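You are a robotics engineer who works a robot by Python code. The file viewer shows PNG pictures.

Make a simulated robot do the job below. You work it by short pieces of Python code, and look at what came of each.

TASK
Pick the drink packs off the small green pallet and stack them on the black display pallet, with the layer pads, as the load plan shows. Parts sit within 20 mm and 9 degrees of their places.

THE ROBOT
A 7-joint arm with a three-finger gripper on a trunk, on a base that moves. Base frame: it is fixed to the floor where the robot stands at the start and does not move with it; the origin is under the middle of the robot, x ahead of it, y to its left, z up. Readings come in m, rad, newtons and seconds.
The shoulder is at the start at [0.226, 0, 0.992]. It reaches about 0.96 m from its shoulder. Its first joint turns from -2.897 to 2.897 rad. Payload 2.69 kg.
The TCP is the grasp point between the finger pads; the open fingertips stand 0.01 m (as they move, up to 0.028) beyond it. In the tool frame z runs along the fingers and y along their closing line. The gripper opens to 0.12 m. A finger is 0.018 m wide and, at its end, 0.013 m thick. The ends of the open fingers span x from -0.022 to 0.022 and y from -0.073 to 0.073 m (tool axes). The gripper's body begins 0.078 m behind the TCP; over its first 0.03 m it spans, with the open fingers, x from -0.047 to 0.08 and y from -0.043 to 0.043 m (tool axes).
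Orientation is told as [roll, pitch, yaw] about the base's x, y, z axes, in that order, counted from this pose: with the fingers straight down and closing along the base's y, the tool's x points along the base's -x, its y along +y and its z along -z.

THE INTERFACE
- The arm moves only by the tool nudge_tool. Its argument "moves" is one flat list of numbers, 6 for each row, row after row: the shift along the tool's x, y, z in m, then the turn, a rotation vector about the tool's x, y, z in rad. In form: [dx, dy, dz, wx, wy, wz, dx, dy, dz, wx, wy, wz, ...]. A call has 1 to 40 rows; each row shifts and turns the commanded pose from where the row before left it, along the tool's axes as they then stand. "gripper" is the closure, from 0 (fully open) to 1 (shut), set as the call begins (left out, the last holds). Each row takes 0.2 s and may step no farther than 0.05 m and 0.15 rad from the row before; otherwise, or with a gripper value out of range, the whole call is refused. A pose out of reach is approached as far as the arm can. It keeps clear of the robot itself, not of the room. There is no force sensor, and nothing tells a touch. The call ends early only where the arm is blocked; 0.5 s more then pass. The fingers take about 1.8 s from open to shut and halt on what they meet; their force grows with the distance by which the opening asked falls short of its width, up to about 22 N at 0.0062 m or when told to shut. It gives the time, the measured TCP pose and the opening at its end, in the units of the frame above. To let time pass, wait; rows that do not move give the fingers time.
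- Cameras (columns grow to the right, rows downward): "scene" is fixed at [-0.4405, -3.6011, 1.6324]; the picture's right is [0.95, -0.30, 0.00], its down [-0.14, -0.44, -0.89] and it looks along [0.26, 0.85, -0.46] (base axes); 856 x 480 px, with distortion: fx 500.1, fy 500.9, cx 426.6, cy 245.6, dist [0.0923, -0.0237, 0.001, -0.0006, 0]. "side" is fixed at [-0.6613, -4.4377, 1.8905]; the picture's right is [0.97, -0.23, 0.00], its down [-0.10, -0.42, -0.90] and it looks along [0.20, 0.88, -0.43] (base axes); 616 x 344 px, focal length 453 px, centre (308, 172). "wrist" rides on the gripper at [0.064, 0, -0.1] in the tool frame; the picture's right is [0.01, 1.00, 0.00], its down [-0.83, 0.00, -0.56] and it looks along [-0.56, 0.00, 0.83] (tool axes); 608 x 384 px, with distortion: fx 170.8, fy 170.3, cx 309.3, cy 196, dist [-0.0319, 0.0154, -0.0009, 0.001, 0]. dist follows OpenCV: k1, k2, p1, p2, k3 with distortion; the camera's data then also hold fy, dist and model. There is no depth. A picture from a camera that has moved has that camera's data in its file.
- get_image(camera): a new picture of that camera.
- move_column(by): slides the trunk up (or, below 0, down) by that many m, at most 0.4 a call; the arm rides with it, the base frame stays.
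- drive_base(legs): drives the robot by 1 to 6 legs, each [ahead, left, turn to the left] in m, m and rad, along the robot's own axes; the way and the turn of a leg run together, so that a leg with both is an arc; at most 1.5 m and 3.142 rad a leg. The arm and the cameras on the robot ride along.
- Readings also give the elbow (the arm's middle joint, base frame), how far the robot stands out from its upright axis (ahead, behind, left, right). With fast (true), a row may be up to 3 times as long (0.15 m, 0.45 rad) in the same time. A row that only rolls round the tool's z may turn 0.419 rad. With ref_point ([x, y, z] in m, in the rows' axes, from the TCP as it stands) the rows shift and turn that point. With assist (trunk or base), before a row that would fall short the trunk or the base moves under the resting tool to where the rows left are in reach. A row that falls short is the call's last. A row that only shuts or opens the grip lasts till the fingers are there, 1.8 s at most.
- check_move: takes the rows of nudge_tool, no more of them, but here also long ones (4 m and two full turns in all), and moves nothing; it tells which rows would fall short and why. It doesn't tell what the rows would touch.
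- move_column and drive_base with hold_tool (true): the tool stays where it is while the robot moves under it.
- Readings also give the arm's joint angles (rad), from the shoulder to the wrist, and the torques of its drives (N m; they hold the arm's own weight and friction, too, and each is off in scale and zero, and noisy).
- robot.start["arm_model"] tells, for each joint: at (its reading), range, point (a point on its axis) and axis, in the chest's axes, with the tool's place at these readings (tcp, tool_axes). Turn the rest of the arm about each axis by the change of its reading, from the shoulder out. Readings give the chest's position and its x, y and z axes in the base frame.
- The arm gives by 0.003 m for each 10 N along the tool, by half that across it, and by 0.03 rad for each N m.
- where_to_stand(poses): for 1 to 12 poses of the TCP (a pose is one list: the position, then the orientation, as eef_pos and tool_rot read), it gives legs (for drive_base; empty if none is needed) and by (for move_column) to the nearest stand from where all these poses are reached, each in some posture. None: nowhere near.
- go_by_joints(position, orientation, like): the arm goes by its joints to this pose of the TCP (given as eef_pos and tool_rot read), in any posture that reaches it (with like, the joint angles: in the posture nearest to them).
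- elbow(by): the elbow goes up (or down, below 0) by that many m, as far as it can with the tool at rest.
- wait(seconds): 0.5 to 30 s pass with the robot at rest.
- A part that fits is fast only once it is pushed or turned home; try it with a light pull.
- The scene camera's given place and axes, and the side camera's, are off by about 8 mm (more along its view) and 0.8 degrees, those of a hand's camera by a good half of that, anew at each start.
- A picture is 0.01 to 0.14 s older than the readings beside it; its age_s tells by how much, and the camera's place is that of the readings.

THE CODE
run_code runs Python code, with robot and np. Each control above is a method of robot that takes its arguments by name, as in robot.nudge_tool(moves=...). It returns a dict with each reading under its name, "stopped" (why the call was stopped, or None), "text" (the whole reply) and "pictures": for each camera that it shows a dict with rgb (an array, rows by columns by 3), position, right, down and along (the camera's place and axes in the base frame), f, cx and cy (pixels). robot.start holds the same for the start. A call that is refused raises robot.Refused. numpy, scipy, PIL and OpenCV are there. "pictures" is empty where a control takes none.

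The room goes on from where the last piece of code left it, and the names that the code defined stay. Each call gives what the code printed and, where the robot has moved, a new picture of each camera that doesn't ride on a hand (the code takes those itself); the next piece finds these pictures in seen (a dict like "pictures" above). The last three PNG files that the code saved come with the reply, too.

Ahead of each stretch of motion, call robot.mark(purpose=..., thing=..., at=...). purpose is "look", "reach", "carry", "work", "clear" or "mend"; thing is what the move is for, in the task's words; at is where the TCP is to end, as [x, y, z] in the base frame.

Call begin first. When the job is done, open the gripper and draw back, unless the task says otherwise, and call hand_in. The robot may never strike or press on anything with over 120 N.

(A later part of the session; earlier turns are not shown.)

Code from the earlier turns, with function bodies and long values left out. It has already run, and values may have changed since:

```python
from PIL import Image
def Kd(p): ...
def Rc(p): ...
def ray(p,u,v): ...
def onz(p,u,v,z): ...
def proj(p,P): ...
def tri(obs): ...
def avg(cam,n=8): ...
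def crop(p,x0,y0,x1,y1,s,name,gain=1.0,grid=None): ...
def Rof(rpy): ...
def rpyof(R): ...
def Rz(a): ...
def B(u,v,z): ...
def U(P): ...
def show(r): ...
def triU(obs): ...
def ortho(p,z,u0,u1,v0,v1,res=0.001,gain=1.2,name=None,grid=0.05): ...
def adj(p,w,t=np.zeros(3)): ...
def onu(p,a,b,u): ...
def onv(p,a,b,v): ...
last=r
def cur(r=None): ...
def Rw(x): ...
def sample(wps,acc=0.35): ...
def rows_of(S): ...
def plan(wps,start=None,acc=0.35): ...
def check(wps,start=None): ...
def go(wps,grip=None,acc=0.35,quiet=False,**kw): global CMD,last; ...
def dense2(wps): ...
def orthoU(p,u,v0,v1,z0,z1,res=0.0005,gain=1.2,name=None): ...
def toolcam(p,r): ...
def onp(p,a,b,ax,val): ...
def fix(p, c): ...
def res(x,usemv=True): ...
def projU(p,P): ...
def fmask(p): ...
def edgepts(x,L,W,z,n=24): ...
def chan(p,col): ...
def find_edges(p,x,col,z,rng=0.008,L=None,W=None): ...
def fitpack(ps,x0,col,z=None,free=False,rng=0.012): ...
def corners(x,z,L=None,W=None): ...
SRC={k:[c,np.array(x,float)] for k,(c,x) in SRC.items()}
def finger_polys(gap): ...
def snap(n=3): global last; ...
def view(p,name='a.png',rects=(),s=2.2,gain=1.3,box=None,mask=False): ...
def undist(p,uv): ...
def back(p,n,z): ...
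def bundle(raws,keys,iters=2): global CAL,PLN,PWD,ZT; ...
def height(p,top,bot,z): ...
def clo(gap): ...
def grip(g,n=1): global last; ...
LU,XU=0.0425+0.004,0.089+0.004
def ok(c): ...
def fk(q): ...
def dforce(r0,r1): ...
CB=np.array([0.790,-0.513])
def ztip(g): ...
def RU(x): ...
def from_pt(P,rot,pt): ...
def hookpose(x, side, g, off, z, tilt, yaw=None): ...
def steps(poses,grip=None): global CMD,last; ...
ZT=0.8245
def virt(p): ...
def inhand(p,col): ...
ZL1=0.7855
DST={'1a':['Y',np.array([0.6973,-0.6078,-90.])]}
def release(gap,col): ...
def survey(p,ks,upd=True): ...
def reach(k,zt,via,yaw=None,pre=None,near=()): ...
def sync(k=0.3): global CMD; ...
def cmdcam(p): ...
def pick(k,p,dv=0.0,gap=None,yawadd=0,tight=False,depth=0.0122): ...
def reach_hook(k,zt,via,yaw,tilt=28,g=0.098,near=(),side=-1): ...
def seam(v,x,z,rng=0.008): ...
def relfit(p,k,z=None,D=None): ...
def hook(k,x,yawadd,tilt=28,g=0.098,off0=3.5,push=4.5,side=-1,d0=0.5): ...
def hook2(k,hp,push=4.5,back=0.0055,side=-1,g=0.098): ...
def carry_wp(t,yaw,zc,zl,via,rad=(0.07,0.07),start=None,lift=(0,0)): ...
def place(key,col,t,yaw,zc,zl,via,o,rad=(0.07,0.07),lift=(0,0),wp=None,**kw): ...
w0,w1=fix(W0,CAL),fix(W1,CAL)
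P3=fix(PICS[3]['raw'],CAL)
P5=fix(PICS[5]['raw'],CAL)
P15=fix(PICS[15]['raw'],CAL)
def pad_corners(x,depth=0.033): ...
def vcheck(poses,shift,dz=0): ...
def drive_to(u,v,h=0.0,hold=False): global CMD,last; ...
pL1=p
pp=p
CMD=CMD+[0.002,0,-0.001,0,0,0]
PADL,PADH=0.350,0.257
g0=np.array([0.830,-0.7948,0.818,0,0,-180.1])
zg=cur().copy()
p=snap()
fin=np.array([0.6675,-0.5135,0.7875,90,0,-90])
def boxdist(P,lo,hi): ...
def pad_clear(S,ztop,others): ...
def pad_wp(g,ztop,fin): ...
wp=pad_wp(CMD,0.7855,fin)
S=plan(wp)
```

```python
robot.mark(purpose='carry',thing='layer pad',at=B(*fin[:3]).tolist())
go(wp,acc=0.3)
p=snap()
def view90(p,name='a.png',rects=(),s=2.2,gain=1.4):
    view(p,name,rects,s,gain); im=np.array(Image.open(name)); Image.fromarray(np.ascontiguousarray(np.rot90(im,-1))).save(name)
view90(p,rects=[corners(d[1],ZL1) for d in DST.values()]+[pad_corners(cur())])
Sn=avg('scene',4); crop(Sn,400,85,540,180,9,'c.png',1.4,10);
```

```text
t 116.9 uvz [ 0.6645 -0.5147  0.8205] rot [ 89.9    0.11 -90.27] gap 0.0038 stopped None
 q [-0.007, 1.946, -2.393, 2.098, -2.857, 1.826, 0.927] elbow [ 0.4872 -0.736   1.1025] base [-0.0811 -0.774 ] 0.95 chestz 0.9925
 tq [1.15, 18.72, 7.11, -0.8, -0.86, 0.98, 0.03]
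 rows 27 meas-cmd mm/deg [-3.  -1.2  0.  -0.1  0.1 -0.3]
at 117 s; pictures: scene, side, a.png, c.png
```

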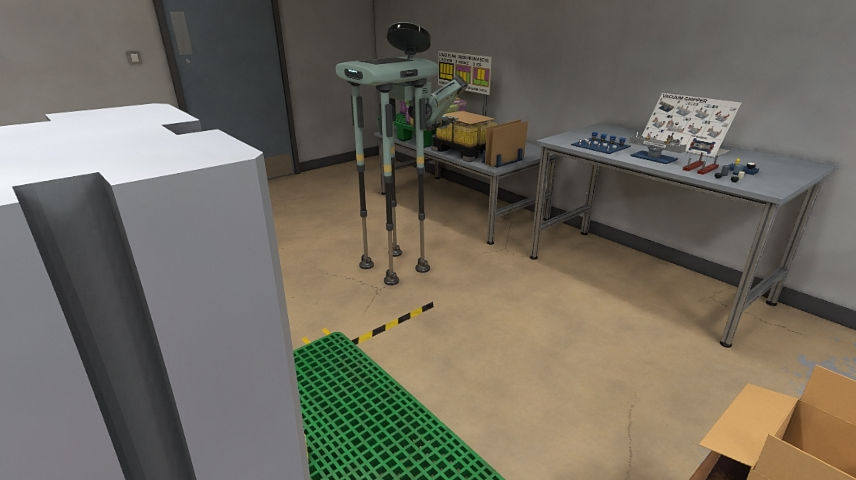

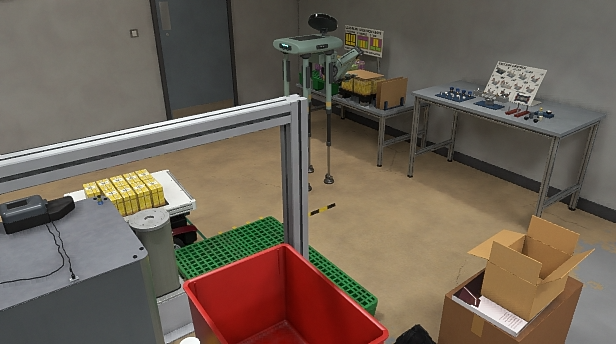

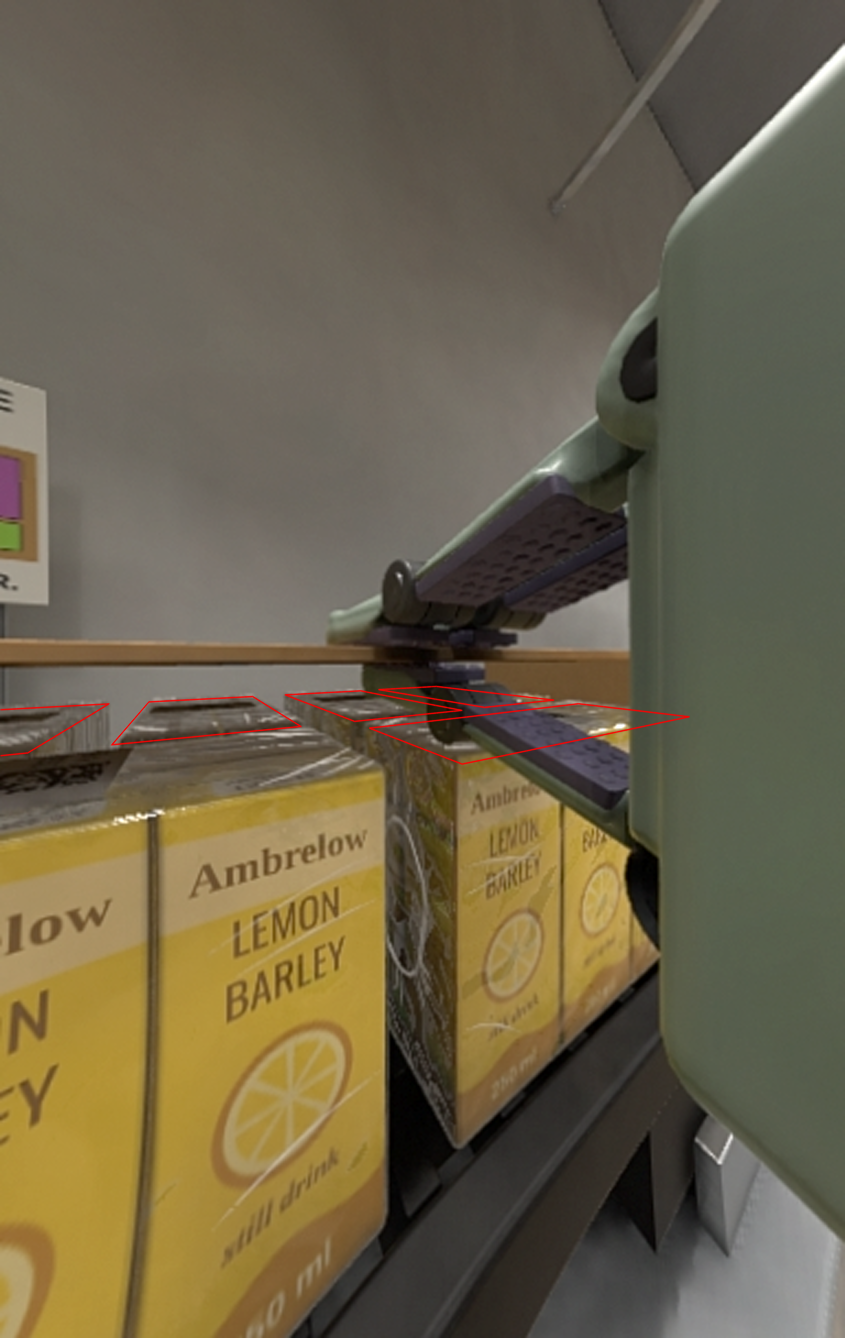

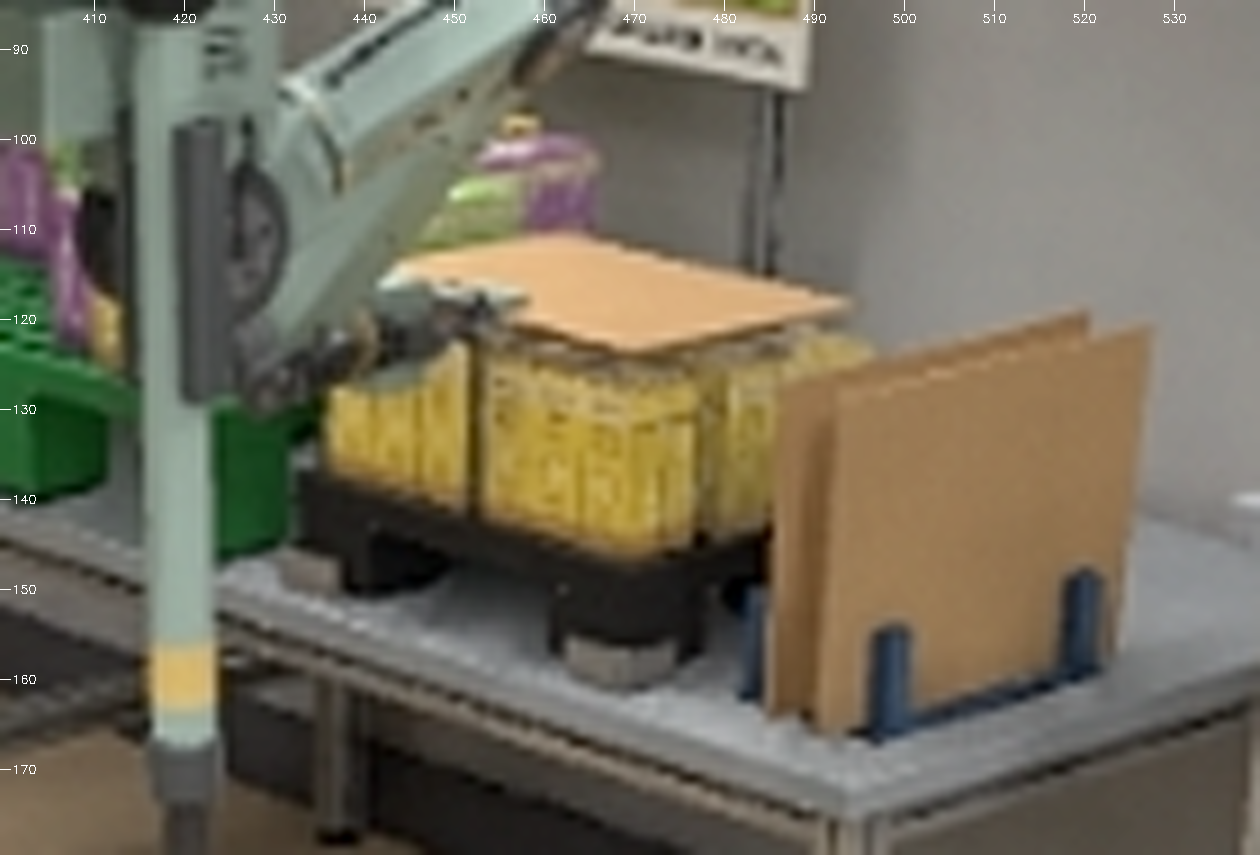

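```python
def px90(a,b,s=2.2): return ((1337-b+0.5)/s-0.5,(a+0.5)/s-0.5)
for u_ in(0.658,0.661,0.664):
    print(u_,[onu(p,*px90(*ab),u_)[1:] for ab in[(385,770),(386,1218),(458,763),(455,1145)]])
print(cur())
```

```text
0.658 [array([-0.4976,  0.7891]), array([-0.498 ,  0.6686]), array([-0.5224,  0.7871]), array([-0.5214,  0.6694])]
0.661 [array([-0.4991,  0.7881]), array([-0.4995,  0.6637]), array([-0.5247,  0.786 ]), array([-0.5236,  0.6644])]
0.664 [array([-0.5005,  0.7871]), array([-0.501 ,  0.6587]), array([-0.527 ,  0.7849]), array([-0.5259,  0.6595])]
[  0.6645  -0.5147   0.8205  89.8971   0.1146 -90.2652]
at 117 s; pictures: none, as the robot has not moved
```

```python
r0=last
f1=np.array([CMD[0]+0.003,CMD[1]+0.0017,0.7885,90,0,-89.85])
go([(f1+[0,0,0.02,0,0,0],0.004,0.3),(f1,0,0.25)])
print(dforce(r0,last))
p=snap(); view90(p,rects=[corners(DST['1a'][1],ZL1)])
```

```text
t 118.0 uvz [ 0.6699 -0.512   0.7931] rot [ 90.18   0.   -89.81] gap 0.0038 stopped None
 q [-0.065, 1.901, -2.473, 2.042, -2.869, 1.824, 0.986] elbow [ 0.4899 -0.7177  1.0854] base [-0.0811 -0.774 ] 0.95 chestz 0.9935
 tq [0.05, 16.15, 5.91, -0.29, -0.46, 0.29, 0.03]
 rows 4 meas-cmd mm/deg [-0.6 -0.2  4.6  0.2  0.   0. ]
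[-2.0116 -2.1838  5.9455]
at 118 s; pictures: scene, side, a.png
```

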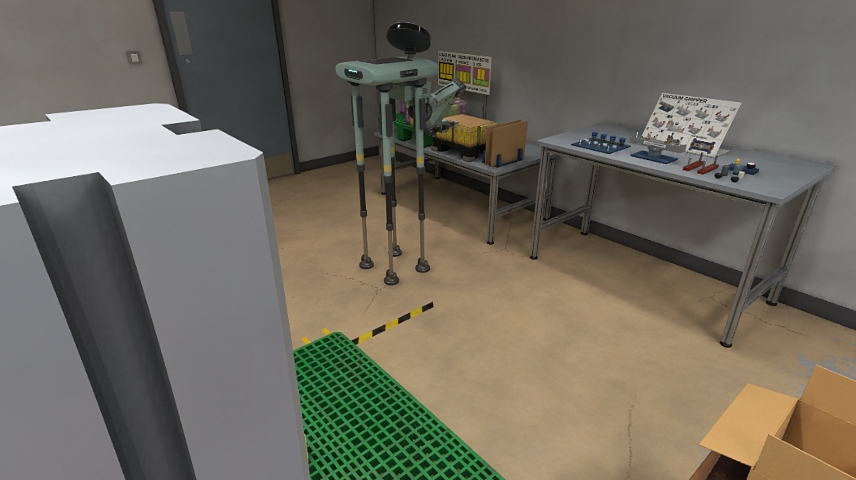

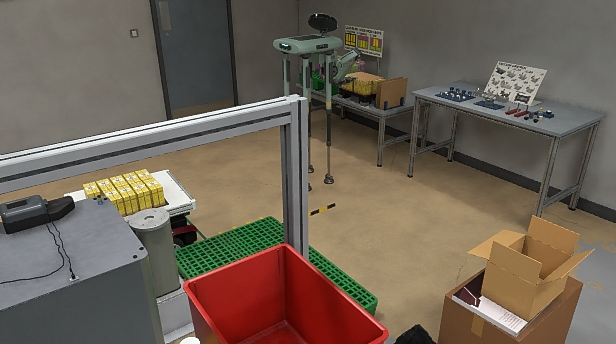

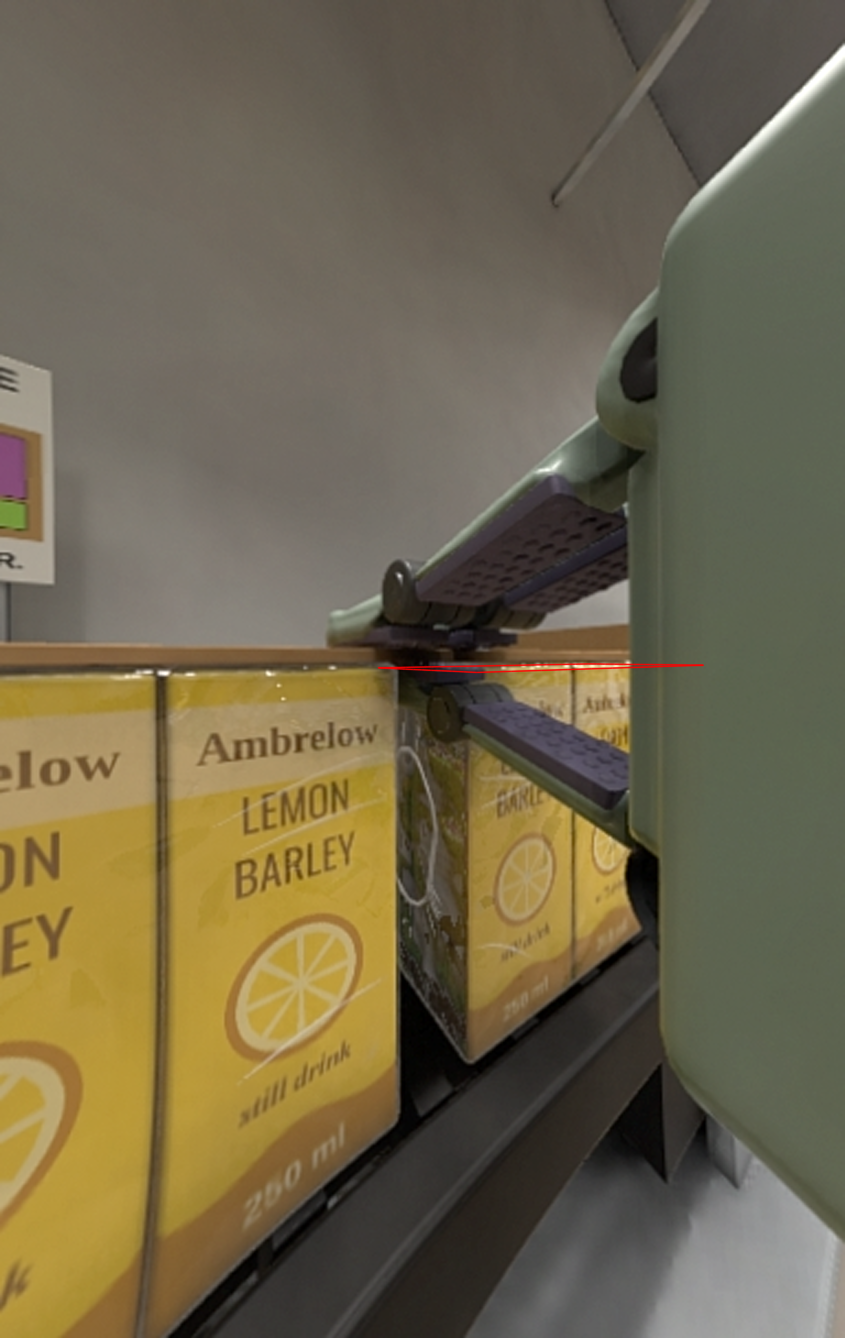

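```python
def pad_leave(end):
    s=CMD.copy(); s[2]=cur()[2]-0.001
    return [(s+[-0.047,0,0,0,0,0],0.004,0.4),([s[0]-0.06,s[1]+0.01,s[2]+0.06,78,0,-98],0.03,0.9),(end,0,1)]
wp=pad_leave([0.50,-0.40,0.93,0,0,-180]); c=check(wp)
```

```text
21 rows: every row is in reach
at 118 s; pictures: scene, side
```

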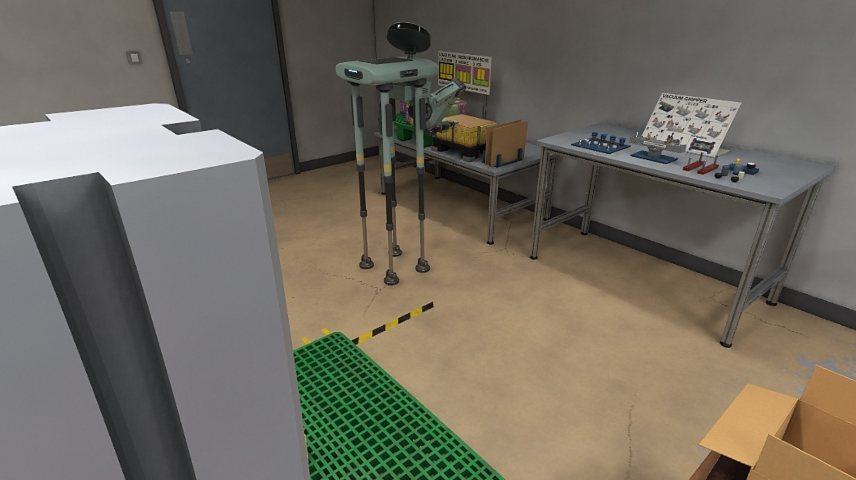

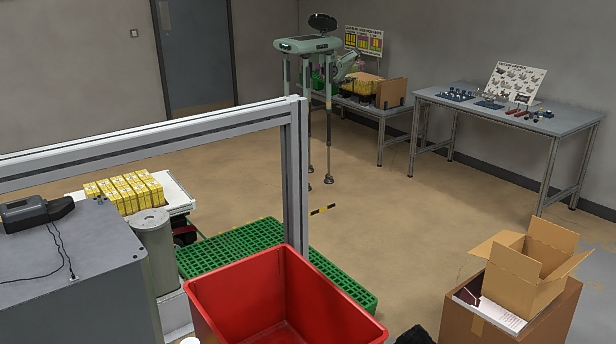

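```python
robot.mark(purpose='clear',thing='layer pad',at=B(0.5,-0.4,0.93).tolist())
grip(clo(0.026))
wp=pad_leave([0.50,-0.40,0.93,0,0,-180]); wp[0][0][2]=0.791
go(wp)
p=snap(); view(p)
robot.mark(purpose='reach',thing='purple drink pack',at=B(0.91,0.30,0.813).tolist())
drive_to(0.34,-0.085,1.0)
Sn=avg('scene',4); crop(Sn,400,85,540,180,9,'c.png',1.4,10);
```

```text
grip t 118.8 gap 0.0268 meas-cmd [-0.9 -0.7  0.7  0.1  0.   0. ] None
t 123.5 uvz [ 0.4994 -0.3993  0.9317] rot [   0.     -0.11 -180.22] gap 0.0268 stopped None
 q [0.086, 1.895, -1.417, 1.646, -1.23, 1.693, 1.628] elbow [ 0.4869 -0.7578  1.1084] base [-0.0811 -0.774 ] 0.95 chestz 0.9921
 tq [-0.07, 17.43, 10.87, -1.7, 0.03, 0.02, 0.04]
 rows 21 meas-cmd mm/deg [-0.6  0.7  1.7  0.  -0.1 -0.2]
t 129.1 uvz [0.9376 0.2682 0.9311] rot [   0.11   -0.17 -180.96] gap 0.0268 stopped None
 q [0.086, 1.894, -1.417, 1.644, -1.23, 1.695, 1.627] elbow [ 0.9207 -0.0889  1.1075] base [ 0.3519 -0.0983] 0.15 chestz 0.991
 tq [0.76, 17.08, 10.93, -1.39, -0.08, -0.06, 0.09]
at 129 s; pictures: scene, side, a.png, c.png
```

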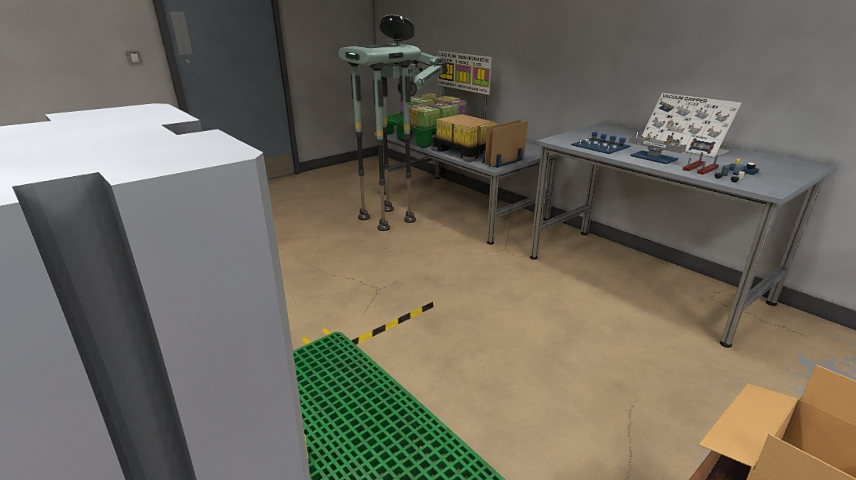

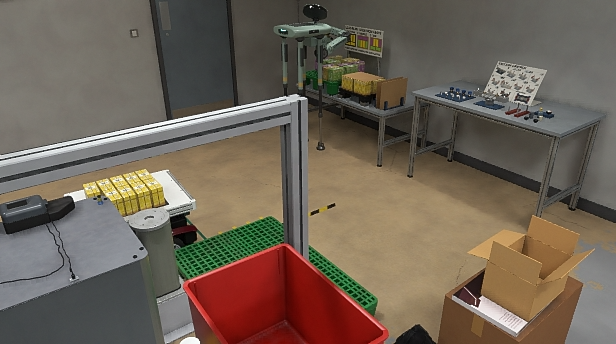

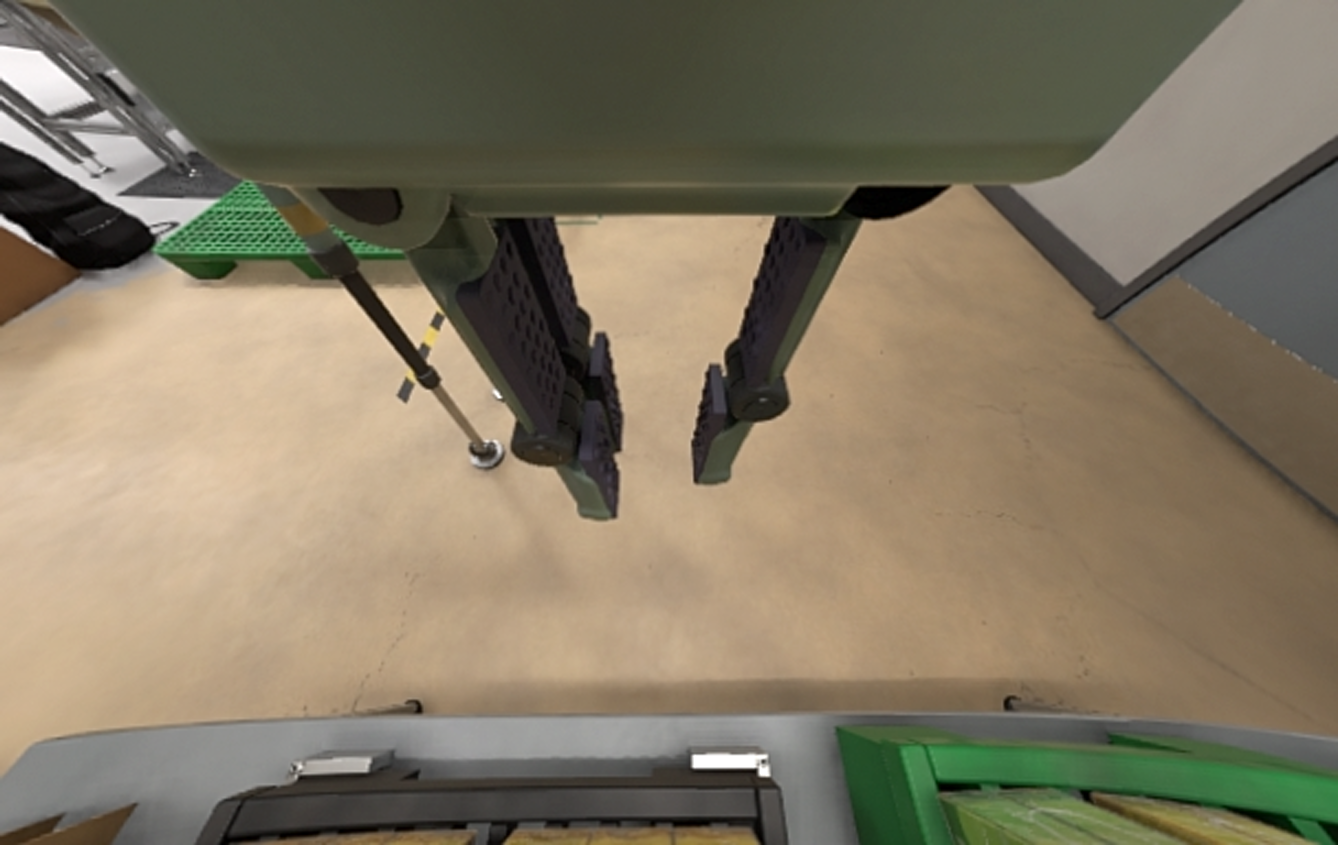

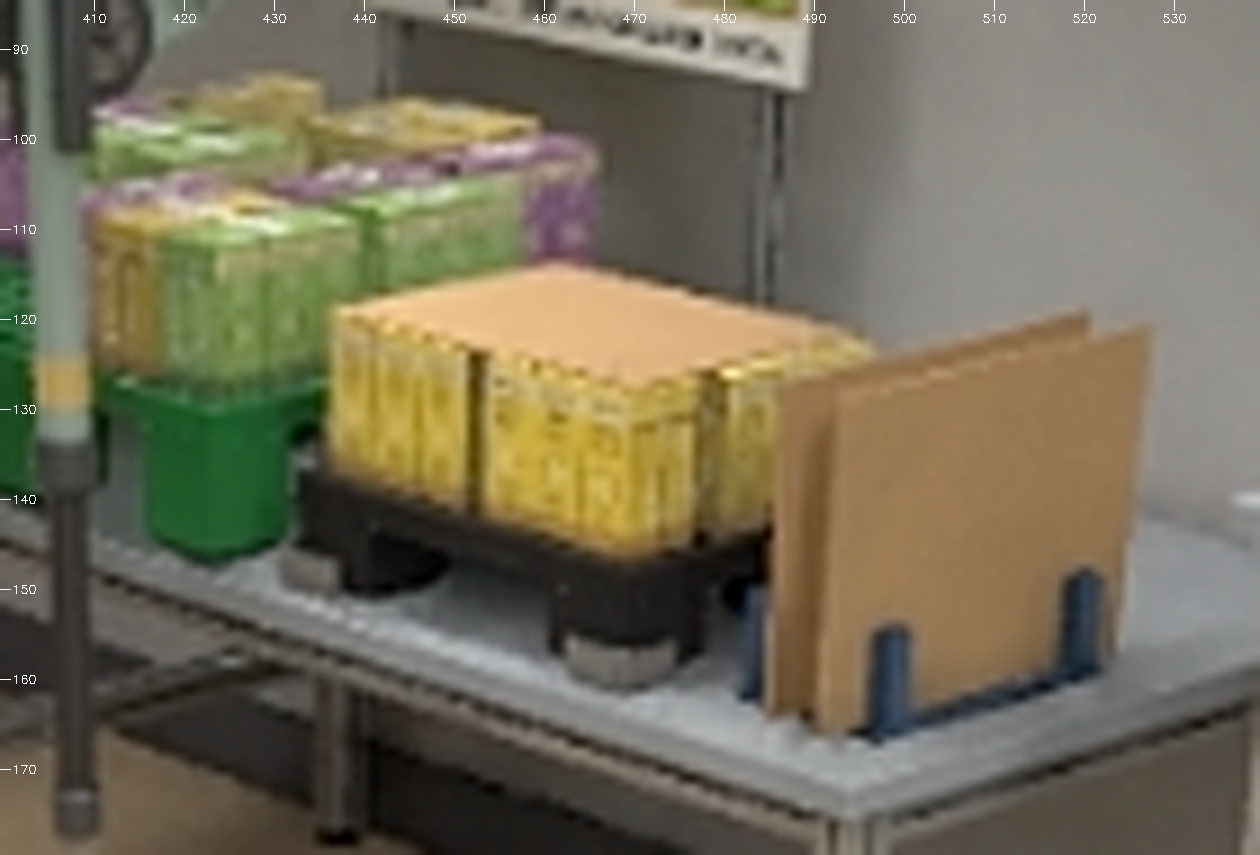

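```python
SRC['b6'][1]=np.array([0.911,0.301,-0.6])
go([([0.911,0.301,0.88,0,0,-180.5],0,0.6)],grip=clo(0.083))
p=snap(); print(last['finger_gap'])
x=relfit(p,'b6'); print(x,relfit(p,'b5',x[3]),relfit(p,'b5')); survey(p,['b6','b5','b4'])
view(p,rects=[corners(SRC[j][1],ZT) for j in('b6','b5','b4')])
```

```text
t 130.4 uvz [0.9113 0.3008 0.8809] rot [   0.29   -0.17 -180.56] gap 0.0832 stopped None
 q [0.002, 1.845, -1.497, 1.677, -1.288, 1.616, 1.705] elbow [ 0.9207 -0.062   1.0927] base [ 0.3519 -0.0982] 0.15 chestz 0.9909
 tq [0.94, 17.13, 10.73, -1.04, -0.12, -0.08, 0.12]
 rows 5 meas-cmd mm/deg [ 0.3 -0.2  0.9  0.3 -0.2 -0.1]
0.0832
[ 0.9108  0.3008 -0.5998  0.8246] [ 0.9061  0.2091 -0.5444  0.8246] [ 0.9054  0.208  -0.4288  0.823 ]
b6 P [ 0.9117  0.2999 -0.5581] [0.1641 0.0709] [21 24 12 12] 0.5 was [ 0.911  0.301 -0.6  ]
b5 G [ 0.9071  0.2081 -0.3109] [0.1646 0.0716] [15 12 12  1] 0.26 was [ 0.9081  0.2065 -0.0537]
b4 G [ 0.9104  0.1033 -1.3076] [0.1644 0.0625] [ 8 17  3  1] 0.39 was [ 0.9118  0.107  -0.6835]
at 130 s; pictures: scene, side, a.png
```

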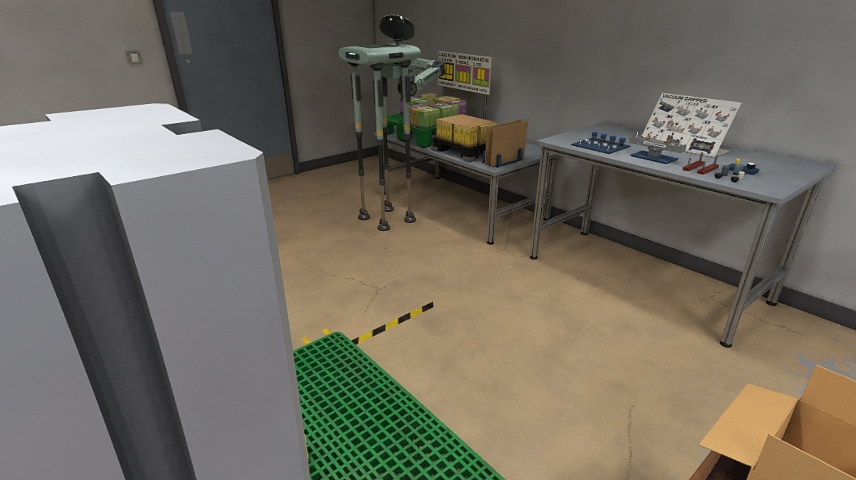

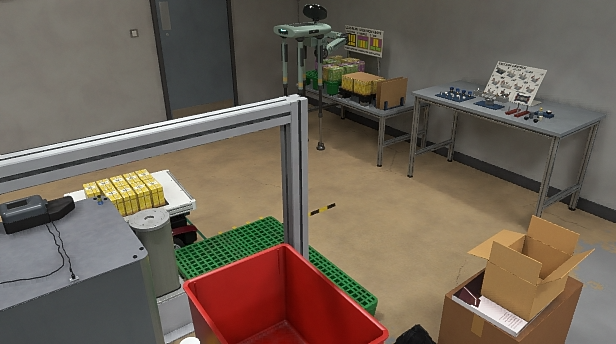

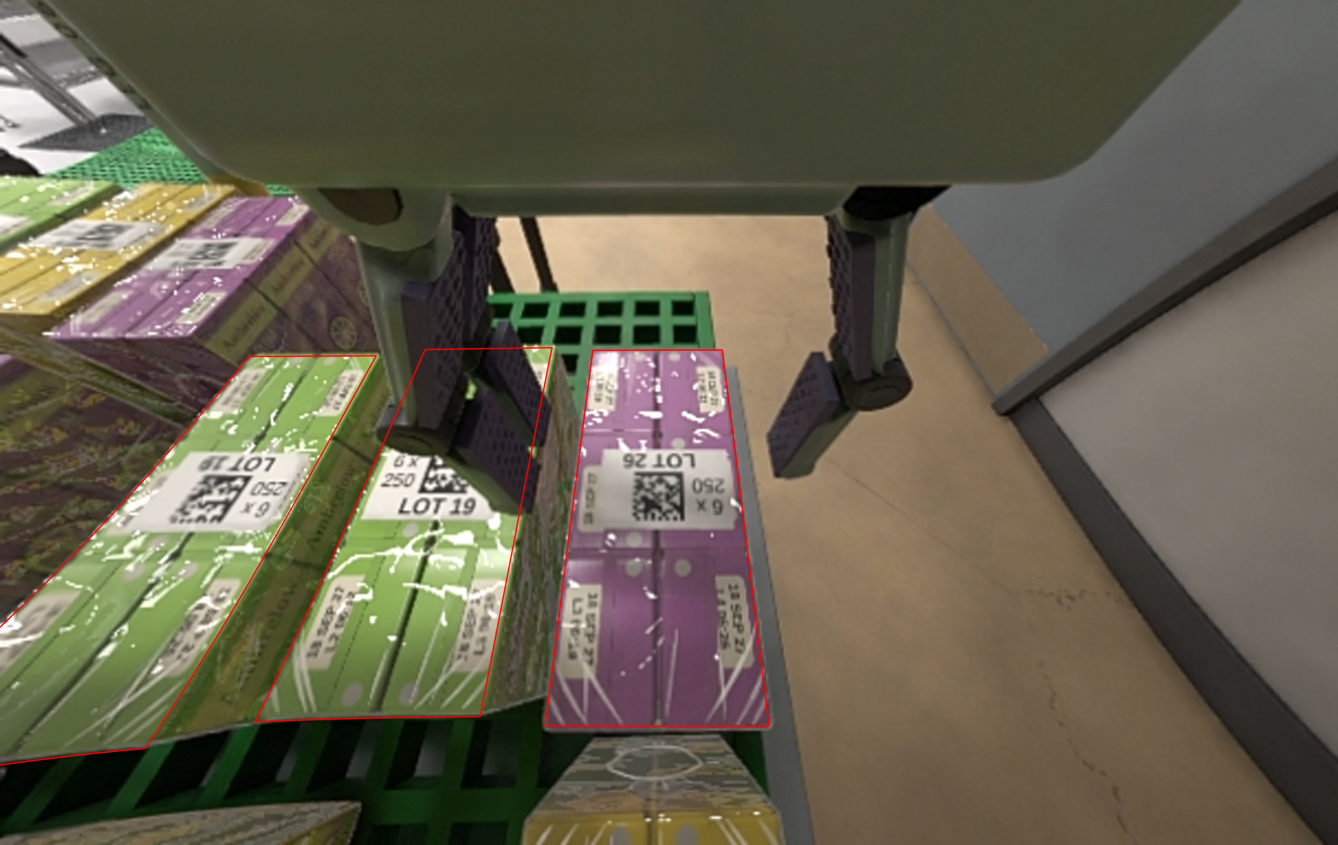

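```python
SRC['b4'][1]=np.array([0.9105,0.109,-0.7]); SRC['b5'][1]=np.array([0.9065,0.2083,-0.4])
o=pick('b6',p,dv=0.002,yawadd=-180,tight=True,depth=0.0115)
ZP2=0.7725+0.1335+0.004
if o is not None and last['finger_gap']>0.07:
    t=np.array([CB[0]+XU-0.0005,CB[1]-0.091]); tt=t-o[0]/1000*np.array([0,-1.])
    wp=[([CMD[0],CMD[1],0.995,0,0,CMD[5]],(0.04,0.08),0.7),([0.92,-0.15,1.0,0,0,-135],0.25,0.9),([tt[0],tt[1],0.985,0,0,-90],(0.08,0.035),0.9),([tt[0],tt[1],ZP2+0.02,0,0,-90],0,0.5)]
    if ok(check(wp)):
        robot.mark(purpose='carry',thing='purple drink pack',at=B(tt[0],tt[1],ZP2).tolist())
        go(wp,acc=0.25); p=snap(); inhand(p,'P')
        view(p); ortho(p,0.7895,0.62,0.96,-0.72,-0.48,0.0004,1.2,name='b.png',grid=0.02)
```

```text
rel [ 0.9108  0.3008 -0.5998  0.8246]
 rows 4 meas-cmd mm/deg [ 1.1  0.4  1.   0.2 -0.3  0. ]
 rows 3 meas-cmd mm/deg [-0.1  1.4  0.9  0.4 -0.1  0.2]
 grip t 133.2 gap 0.0748 meas-cmd [ 1.1 -0.   0.2  0.4  0.2  0.3] None
 inhand along,across,turn,top [-0.1  1.2 -0.2 11.6] [0.1633 0.0714] [14 13 11  1]
30 rows: every row is in reach
t 140.4 uvz [ 0.8844 -0.6021  0.9311] rot [ -0.06   0.06 -89.92] gap 0.0748 stopped None
 q [1.703, 1.819, -1.421, 1.293, -1.368, 1.78, -1.936] elbow [ 0.5663 -0.4426  1.0859] base [ 0.3519 -0.0982] 0.15 chestz 0.9925
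 tq [0.9, 28.28, 16.3, -1.21, 0.01, -0.11, 0.05]
 rows 31 meas-cmd mm/deg [ 1.9  1.9  1.1 -0.1  0.1  0.1]
 inhand along,across,turn,top [ 1.4 -0.5  0.  11.9] [0.1638 0.0715] [16 19 12  6]
at 140 s; pictures: scene, side, a.png, b.png
```

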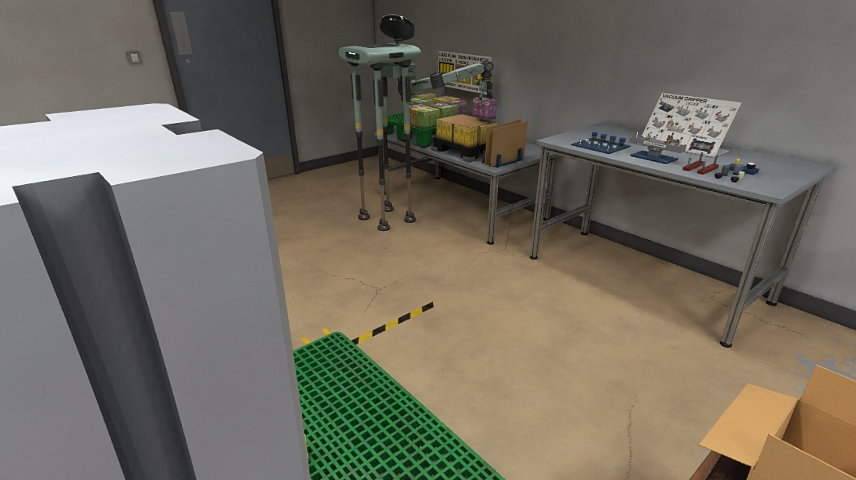

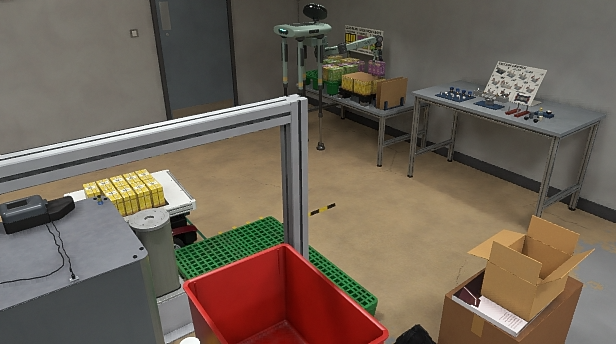

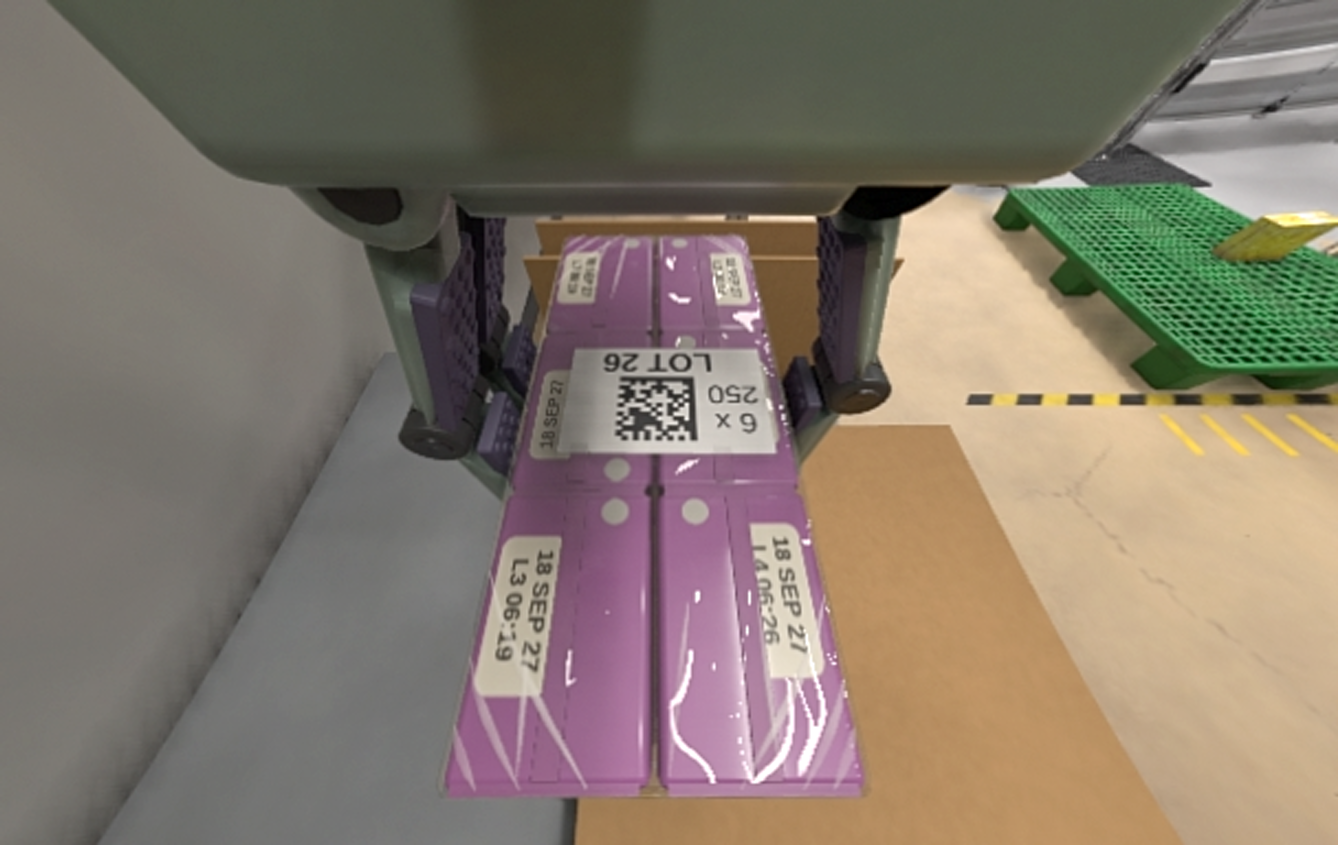

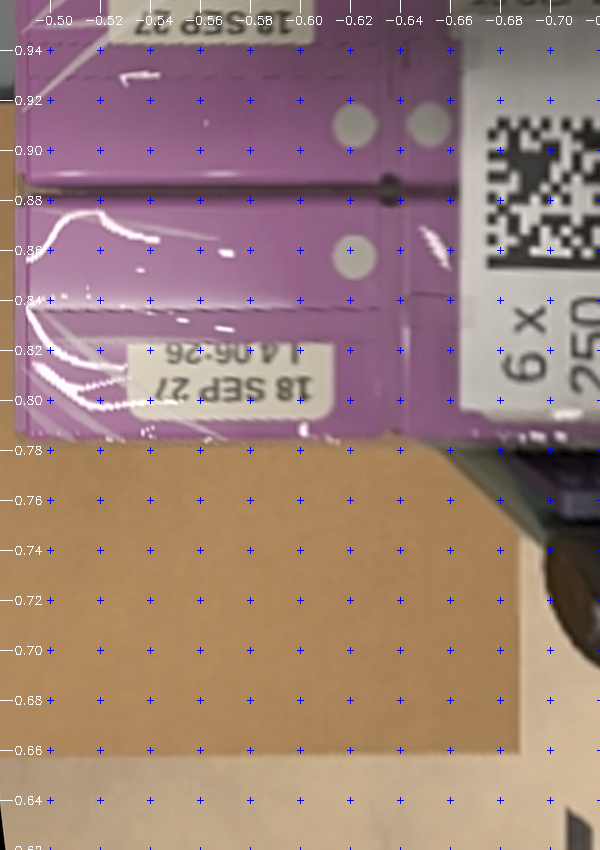

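```python
r0=last; CMD=CMD+[0.001,0.001,0,0,0,0]
go([([0.8815,-0.603,0.902,0,0,-90],0,0.25)],acc=0.25); print(dforce(r0,last))
p=snap(); o2=inhand(p,'P'); c_=cur(); print('top',c_[2]+o2[3]/1000)
DST['2a']=['P',np.array([c_[0],c_[1]-o2[0]/1000,c_[5]])]; view(p)
```

```text
t 141.4 uvz [ 0.8808 -0.6025  0.908 ] rot [  0.29   0.17 -90.04] gap 0.0748 stopped None
 q [1.724, 1.784, -1.436, 1.337, -1.389, 1.744, -1.925] elbow [ 0.5582 -0.4478  1.0775] base [ 0.3519 -0.0982] 0.15 chestz 0.9927
 tq [0.47, 24.24, 14.26, -0.64, 0.07, 0.0, 0.12]
 rows 4 meas-cmd mm/deg [-0.7  0.5  6.   0.3  0.2 -0. ]
[-1.3873  0.1554  7.8372]
 inhand along,across,turn,top [ 1.  -0.4 -0.  12.1] [0.1617 0.0716] [17 19 12  5]
top 0.9200562556726606
at 141 s; pictures: scene, side, a.png
```

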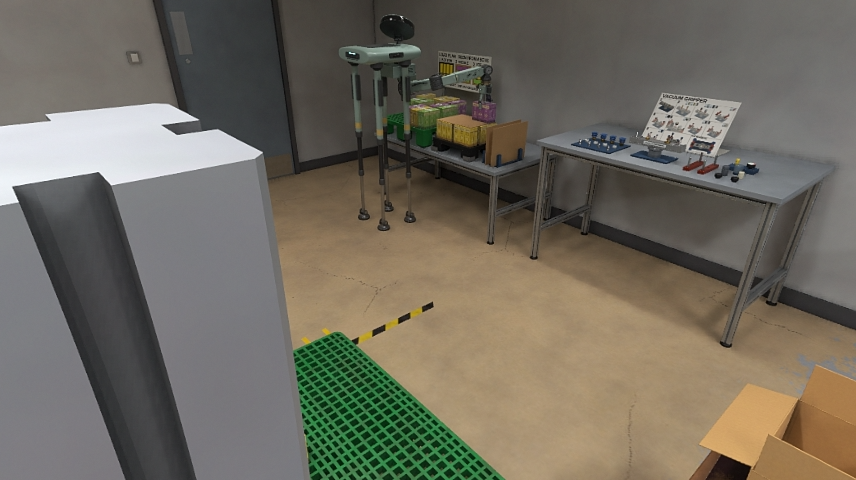

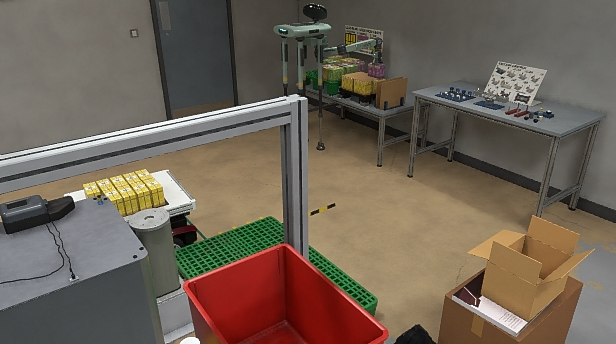

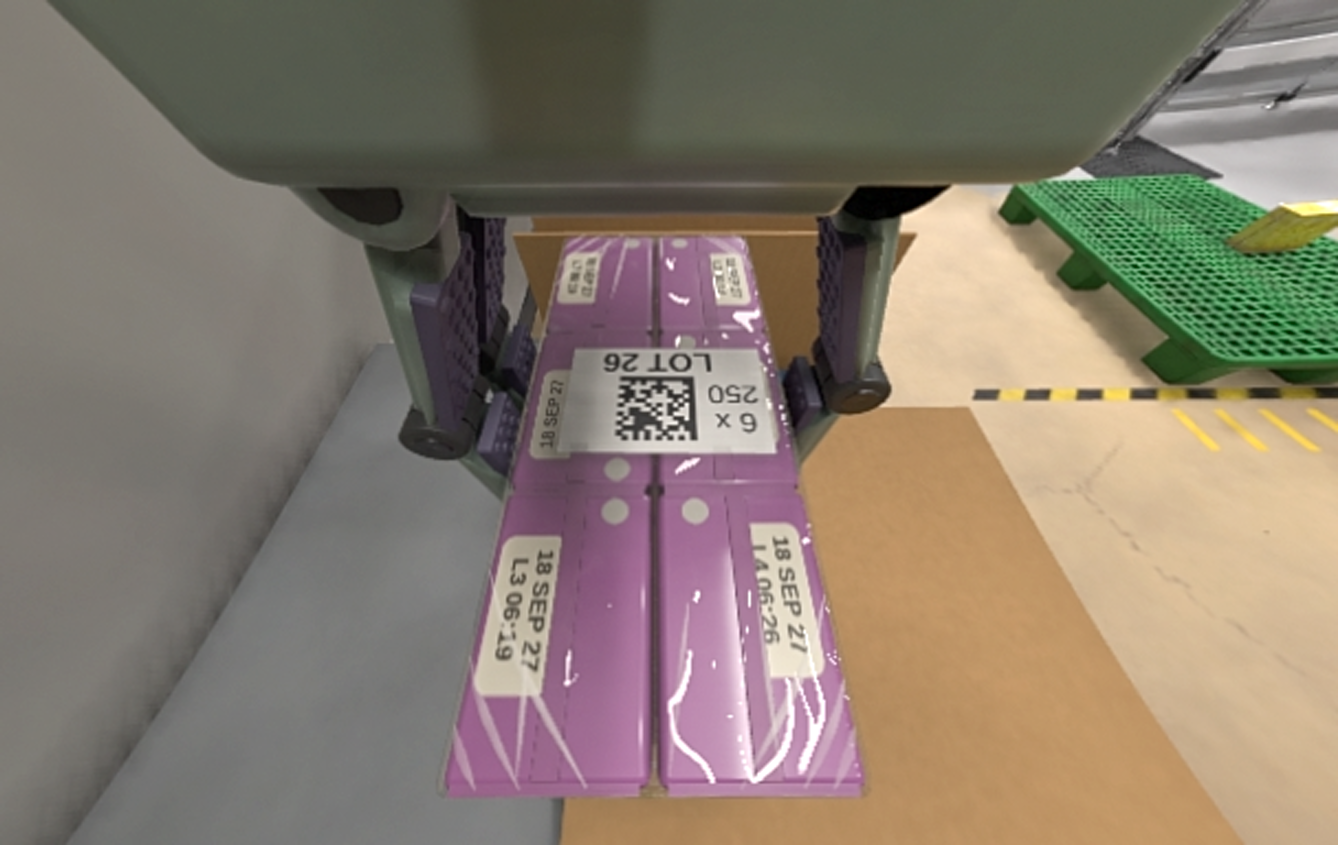

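```python
ZP2=0.9072; ZL2=0.920
release(0.083,'P')
p=reach('b2',0.99,[[0.90,-0.33,0.98,0,0,-140]],yaw=-181.6,near=['b1','c2','a3','a2'])
x=relfit(p,'b2'); print(x,relfit(p,'b1',x[3]))
```

```text
grip t 142.8 gap 0.0835 meas-cmd [-1.5  0.   1.5 -0.2 -0.3 -0. ] None
17 rows: every row is in reach
t 146.6 uvz [ 0.9101 -0.0778  0.8784] rot [   0.4     0.06 -181.65] gap 0.0835 stopped None
 q [1.183, 1.871, -1.318, 2.32, -1.183, 1.548, 1.201] elbow [ 0.739  -0.3971  1.109 ] base [ 0.3519 -0.0982] 0.15 chestz 0.9937
 tq [0.78, 12.18, 9.06, -2.08, 0.01, 0.04, 0.01]
 rows 17 meas-cmd mm/deg [ 1.8  1.5  0.4  0.4  0.1 -0.1]
b2 P [ 0.9099 -0.083  -1.3164] [0.164  0.0732] [24 24 12 12] 0.33 was [ 0.9083 -0.0793 -1.7556]
b1 G [ 0.9098 -0.1803 -0.0917] [0.1629 0.0724] [12 12 12  0] 0.34 was [ 0.9104 -0.1803 -0.5299]
c2 none
a3 P [ 0.7339 -0.0094  1.3511] [0.1629 0.0721] [ 0 14  8  0] 0.28 was [ 0.7349 -0.0114  1.281 ]
a2 Y [ 0.7133 -0.0944 -1.7892] [0.1629 0.0722] [12 12 12  0] 0.16 was [ 0.7153 -0.0958 -1.5546]
   b1 seam differs from edges by mm [ 0.   0.8 -0.4]
[ 0.9087 -0.0835 -1.7139  0.826 ] [ 0.9081 -0.179  -0.5833  0.826 ]
at 147 s; pictures: scene, side, a.png
```

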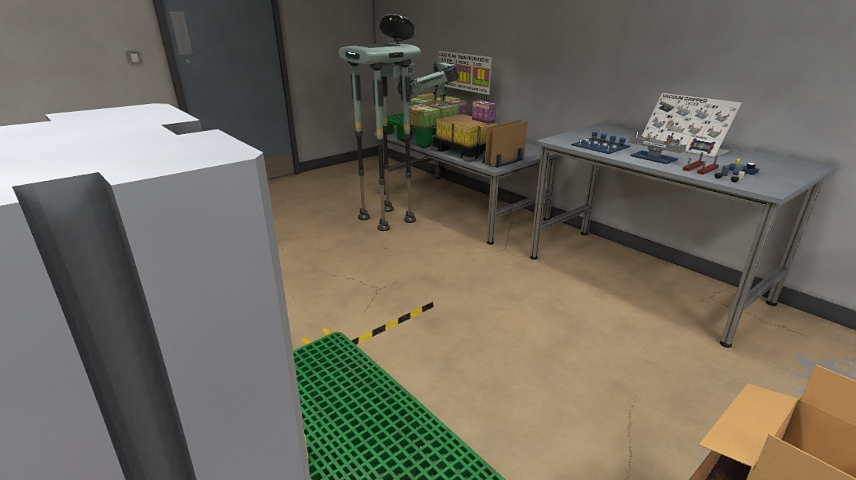

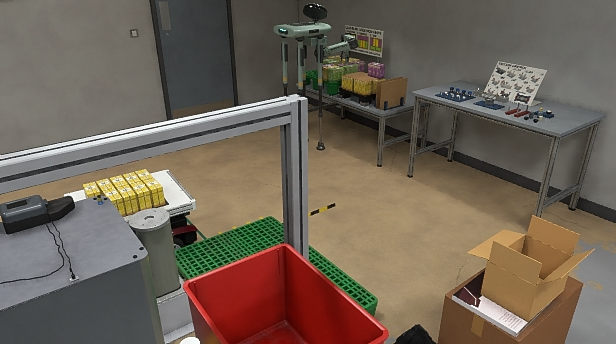

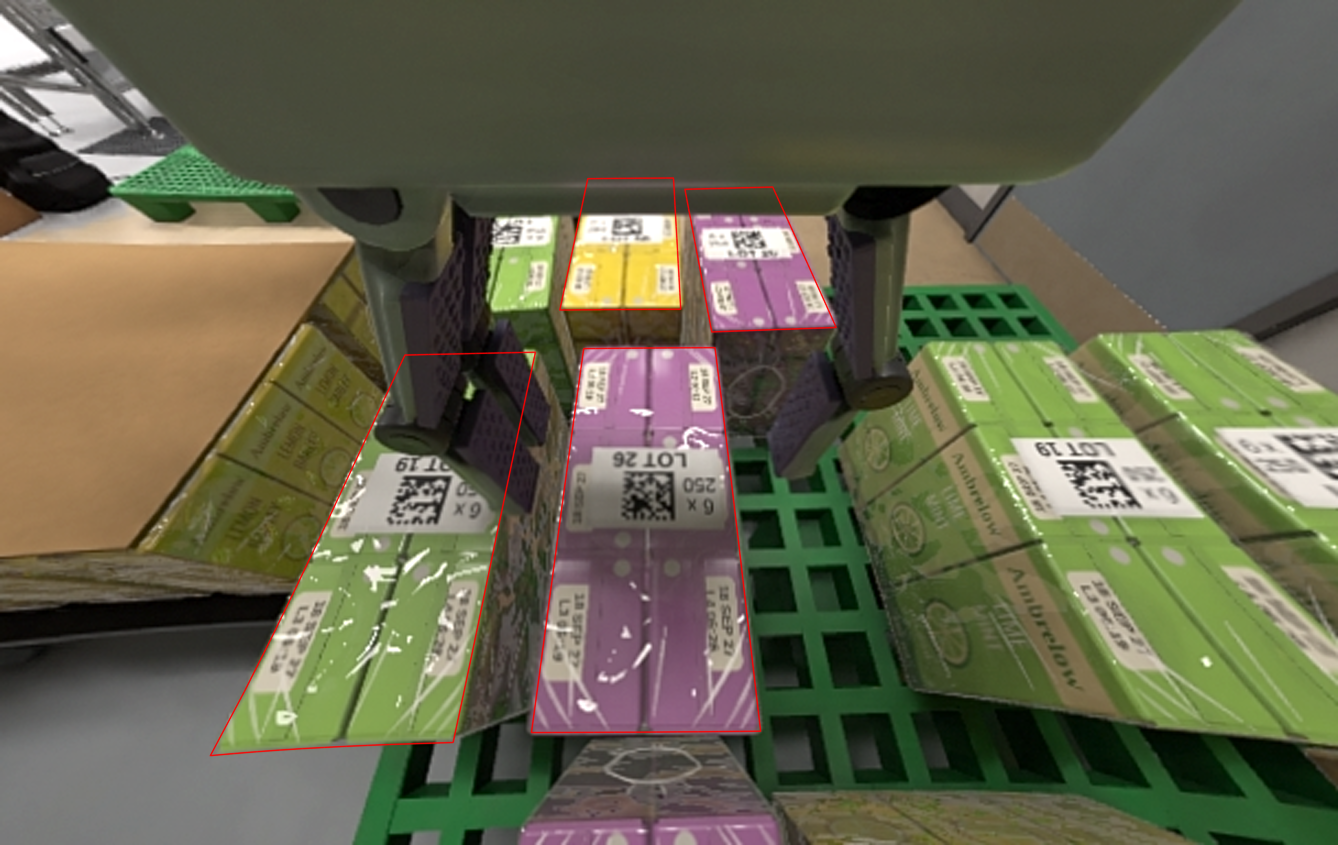

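```python
def side_wp(yaw,zl,via,zapp,rad=(0.06,0.035),lift=(0,0)):
    def f(tt,zc):
        s=CMD; wp=[]
        if any(lift): wp.append(([s[0]+lift[0],s[1]+lift[1],s[2]+0.03,0,0,s[5]],0.01,0.5))
        wp+=[([s[0]+lift[0],s[1]+lift[1],zl,0,0,s[5]],(min(0.05,zl-(s[2]+0.138)),0.08),0.7)]+[(w,0.2,0.9) for w in via]
        return wp+[([tt[0],tt[1],zapp,0,0,yaw],rad,0.8),([tt[0],tt[1],zc+0.008,0,0,yaw],0,0.5),([tt[0],tt[1],zc-0.0035,0,0,yaw],0,0.15)]
    return f
o=pick('b2',p,dv=0.0005,yawadd=-180,tight=True,depth=0.0118)
if o is not None and last['finger_gap']>0.07:
    o[0]=0.5*o[0]
    p=place('2b','P',[0.8805,-0.4225],-90,ZP2,0.99,[],o,wp=side_wp(-90,0.995,[],0.985))
```

```text
rel [ 0.9087 -0.0835 -1.7139  0.826 ]
 rows 4 meas-cmd mm/deg [-1.   0.1  1.5  0.3  0.1  0.2]
 rows 3 meas-cmd mm/deg [-1.3  0.3  1.2  0.4  0.2  0.2]
 grip t 149.5 gap 0.0747 meas-cmd [-1.4 -0.1  1.2  0.4  0.1  0.2] None
 inhand along,across,turn,top [-4.6 -0.2  0.  12.1] [0.1628 0.0715] [17 23 12  0]
24 rows: every row is in reach
t 154.9 uvz [ 0.8796 -0.4267  0.9085] rot [  0.34  -0.11 -90.04] gap 0.0747 stopped None
 q [1.826, 1.775, -1.311, 1.915, -1.288, 1.735, -1.428] elbow [ 0.5231 -0.4413  1.0752] base [ 0.3518 -0.0982] 0.15 chestz 0.9925
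 tq [-0.7, 15.93, 12.17, -1.04, 0.2, -0.36, 0.12]
 rows 25 meas-cmd mm/deg [-0.9 -1.9  4.5  0.3 -0.1 -0. ]
 inhand along,across,turn,top [-1.2 -0.6 -0.   9.3] [0.1648 0.0716] [13 23 12 12]
2b ['P', array([  0.8796,  -0.4255, -90.0807])] wanted [ 0.8805 -0.4225] top 0.9178
at 155 s; pictures: scene, side, a.png
```

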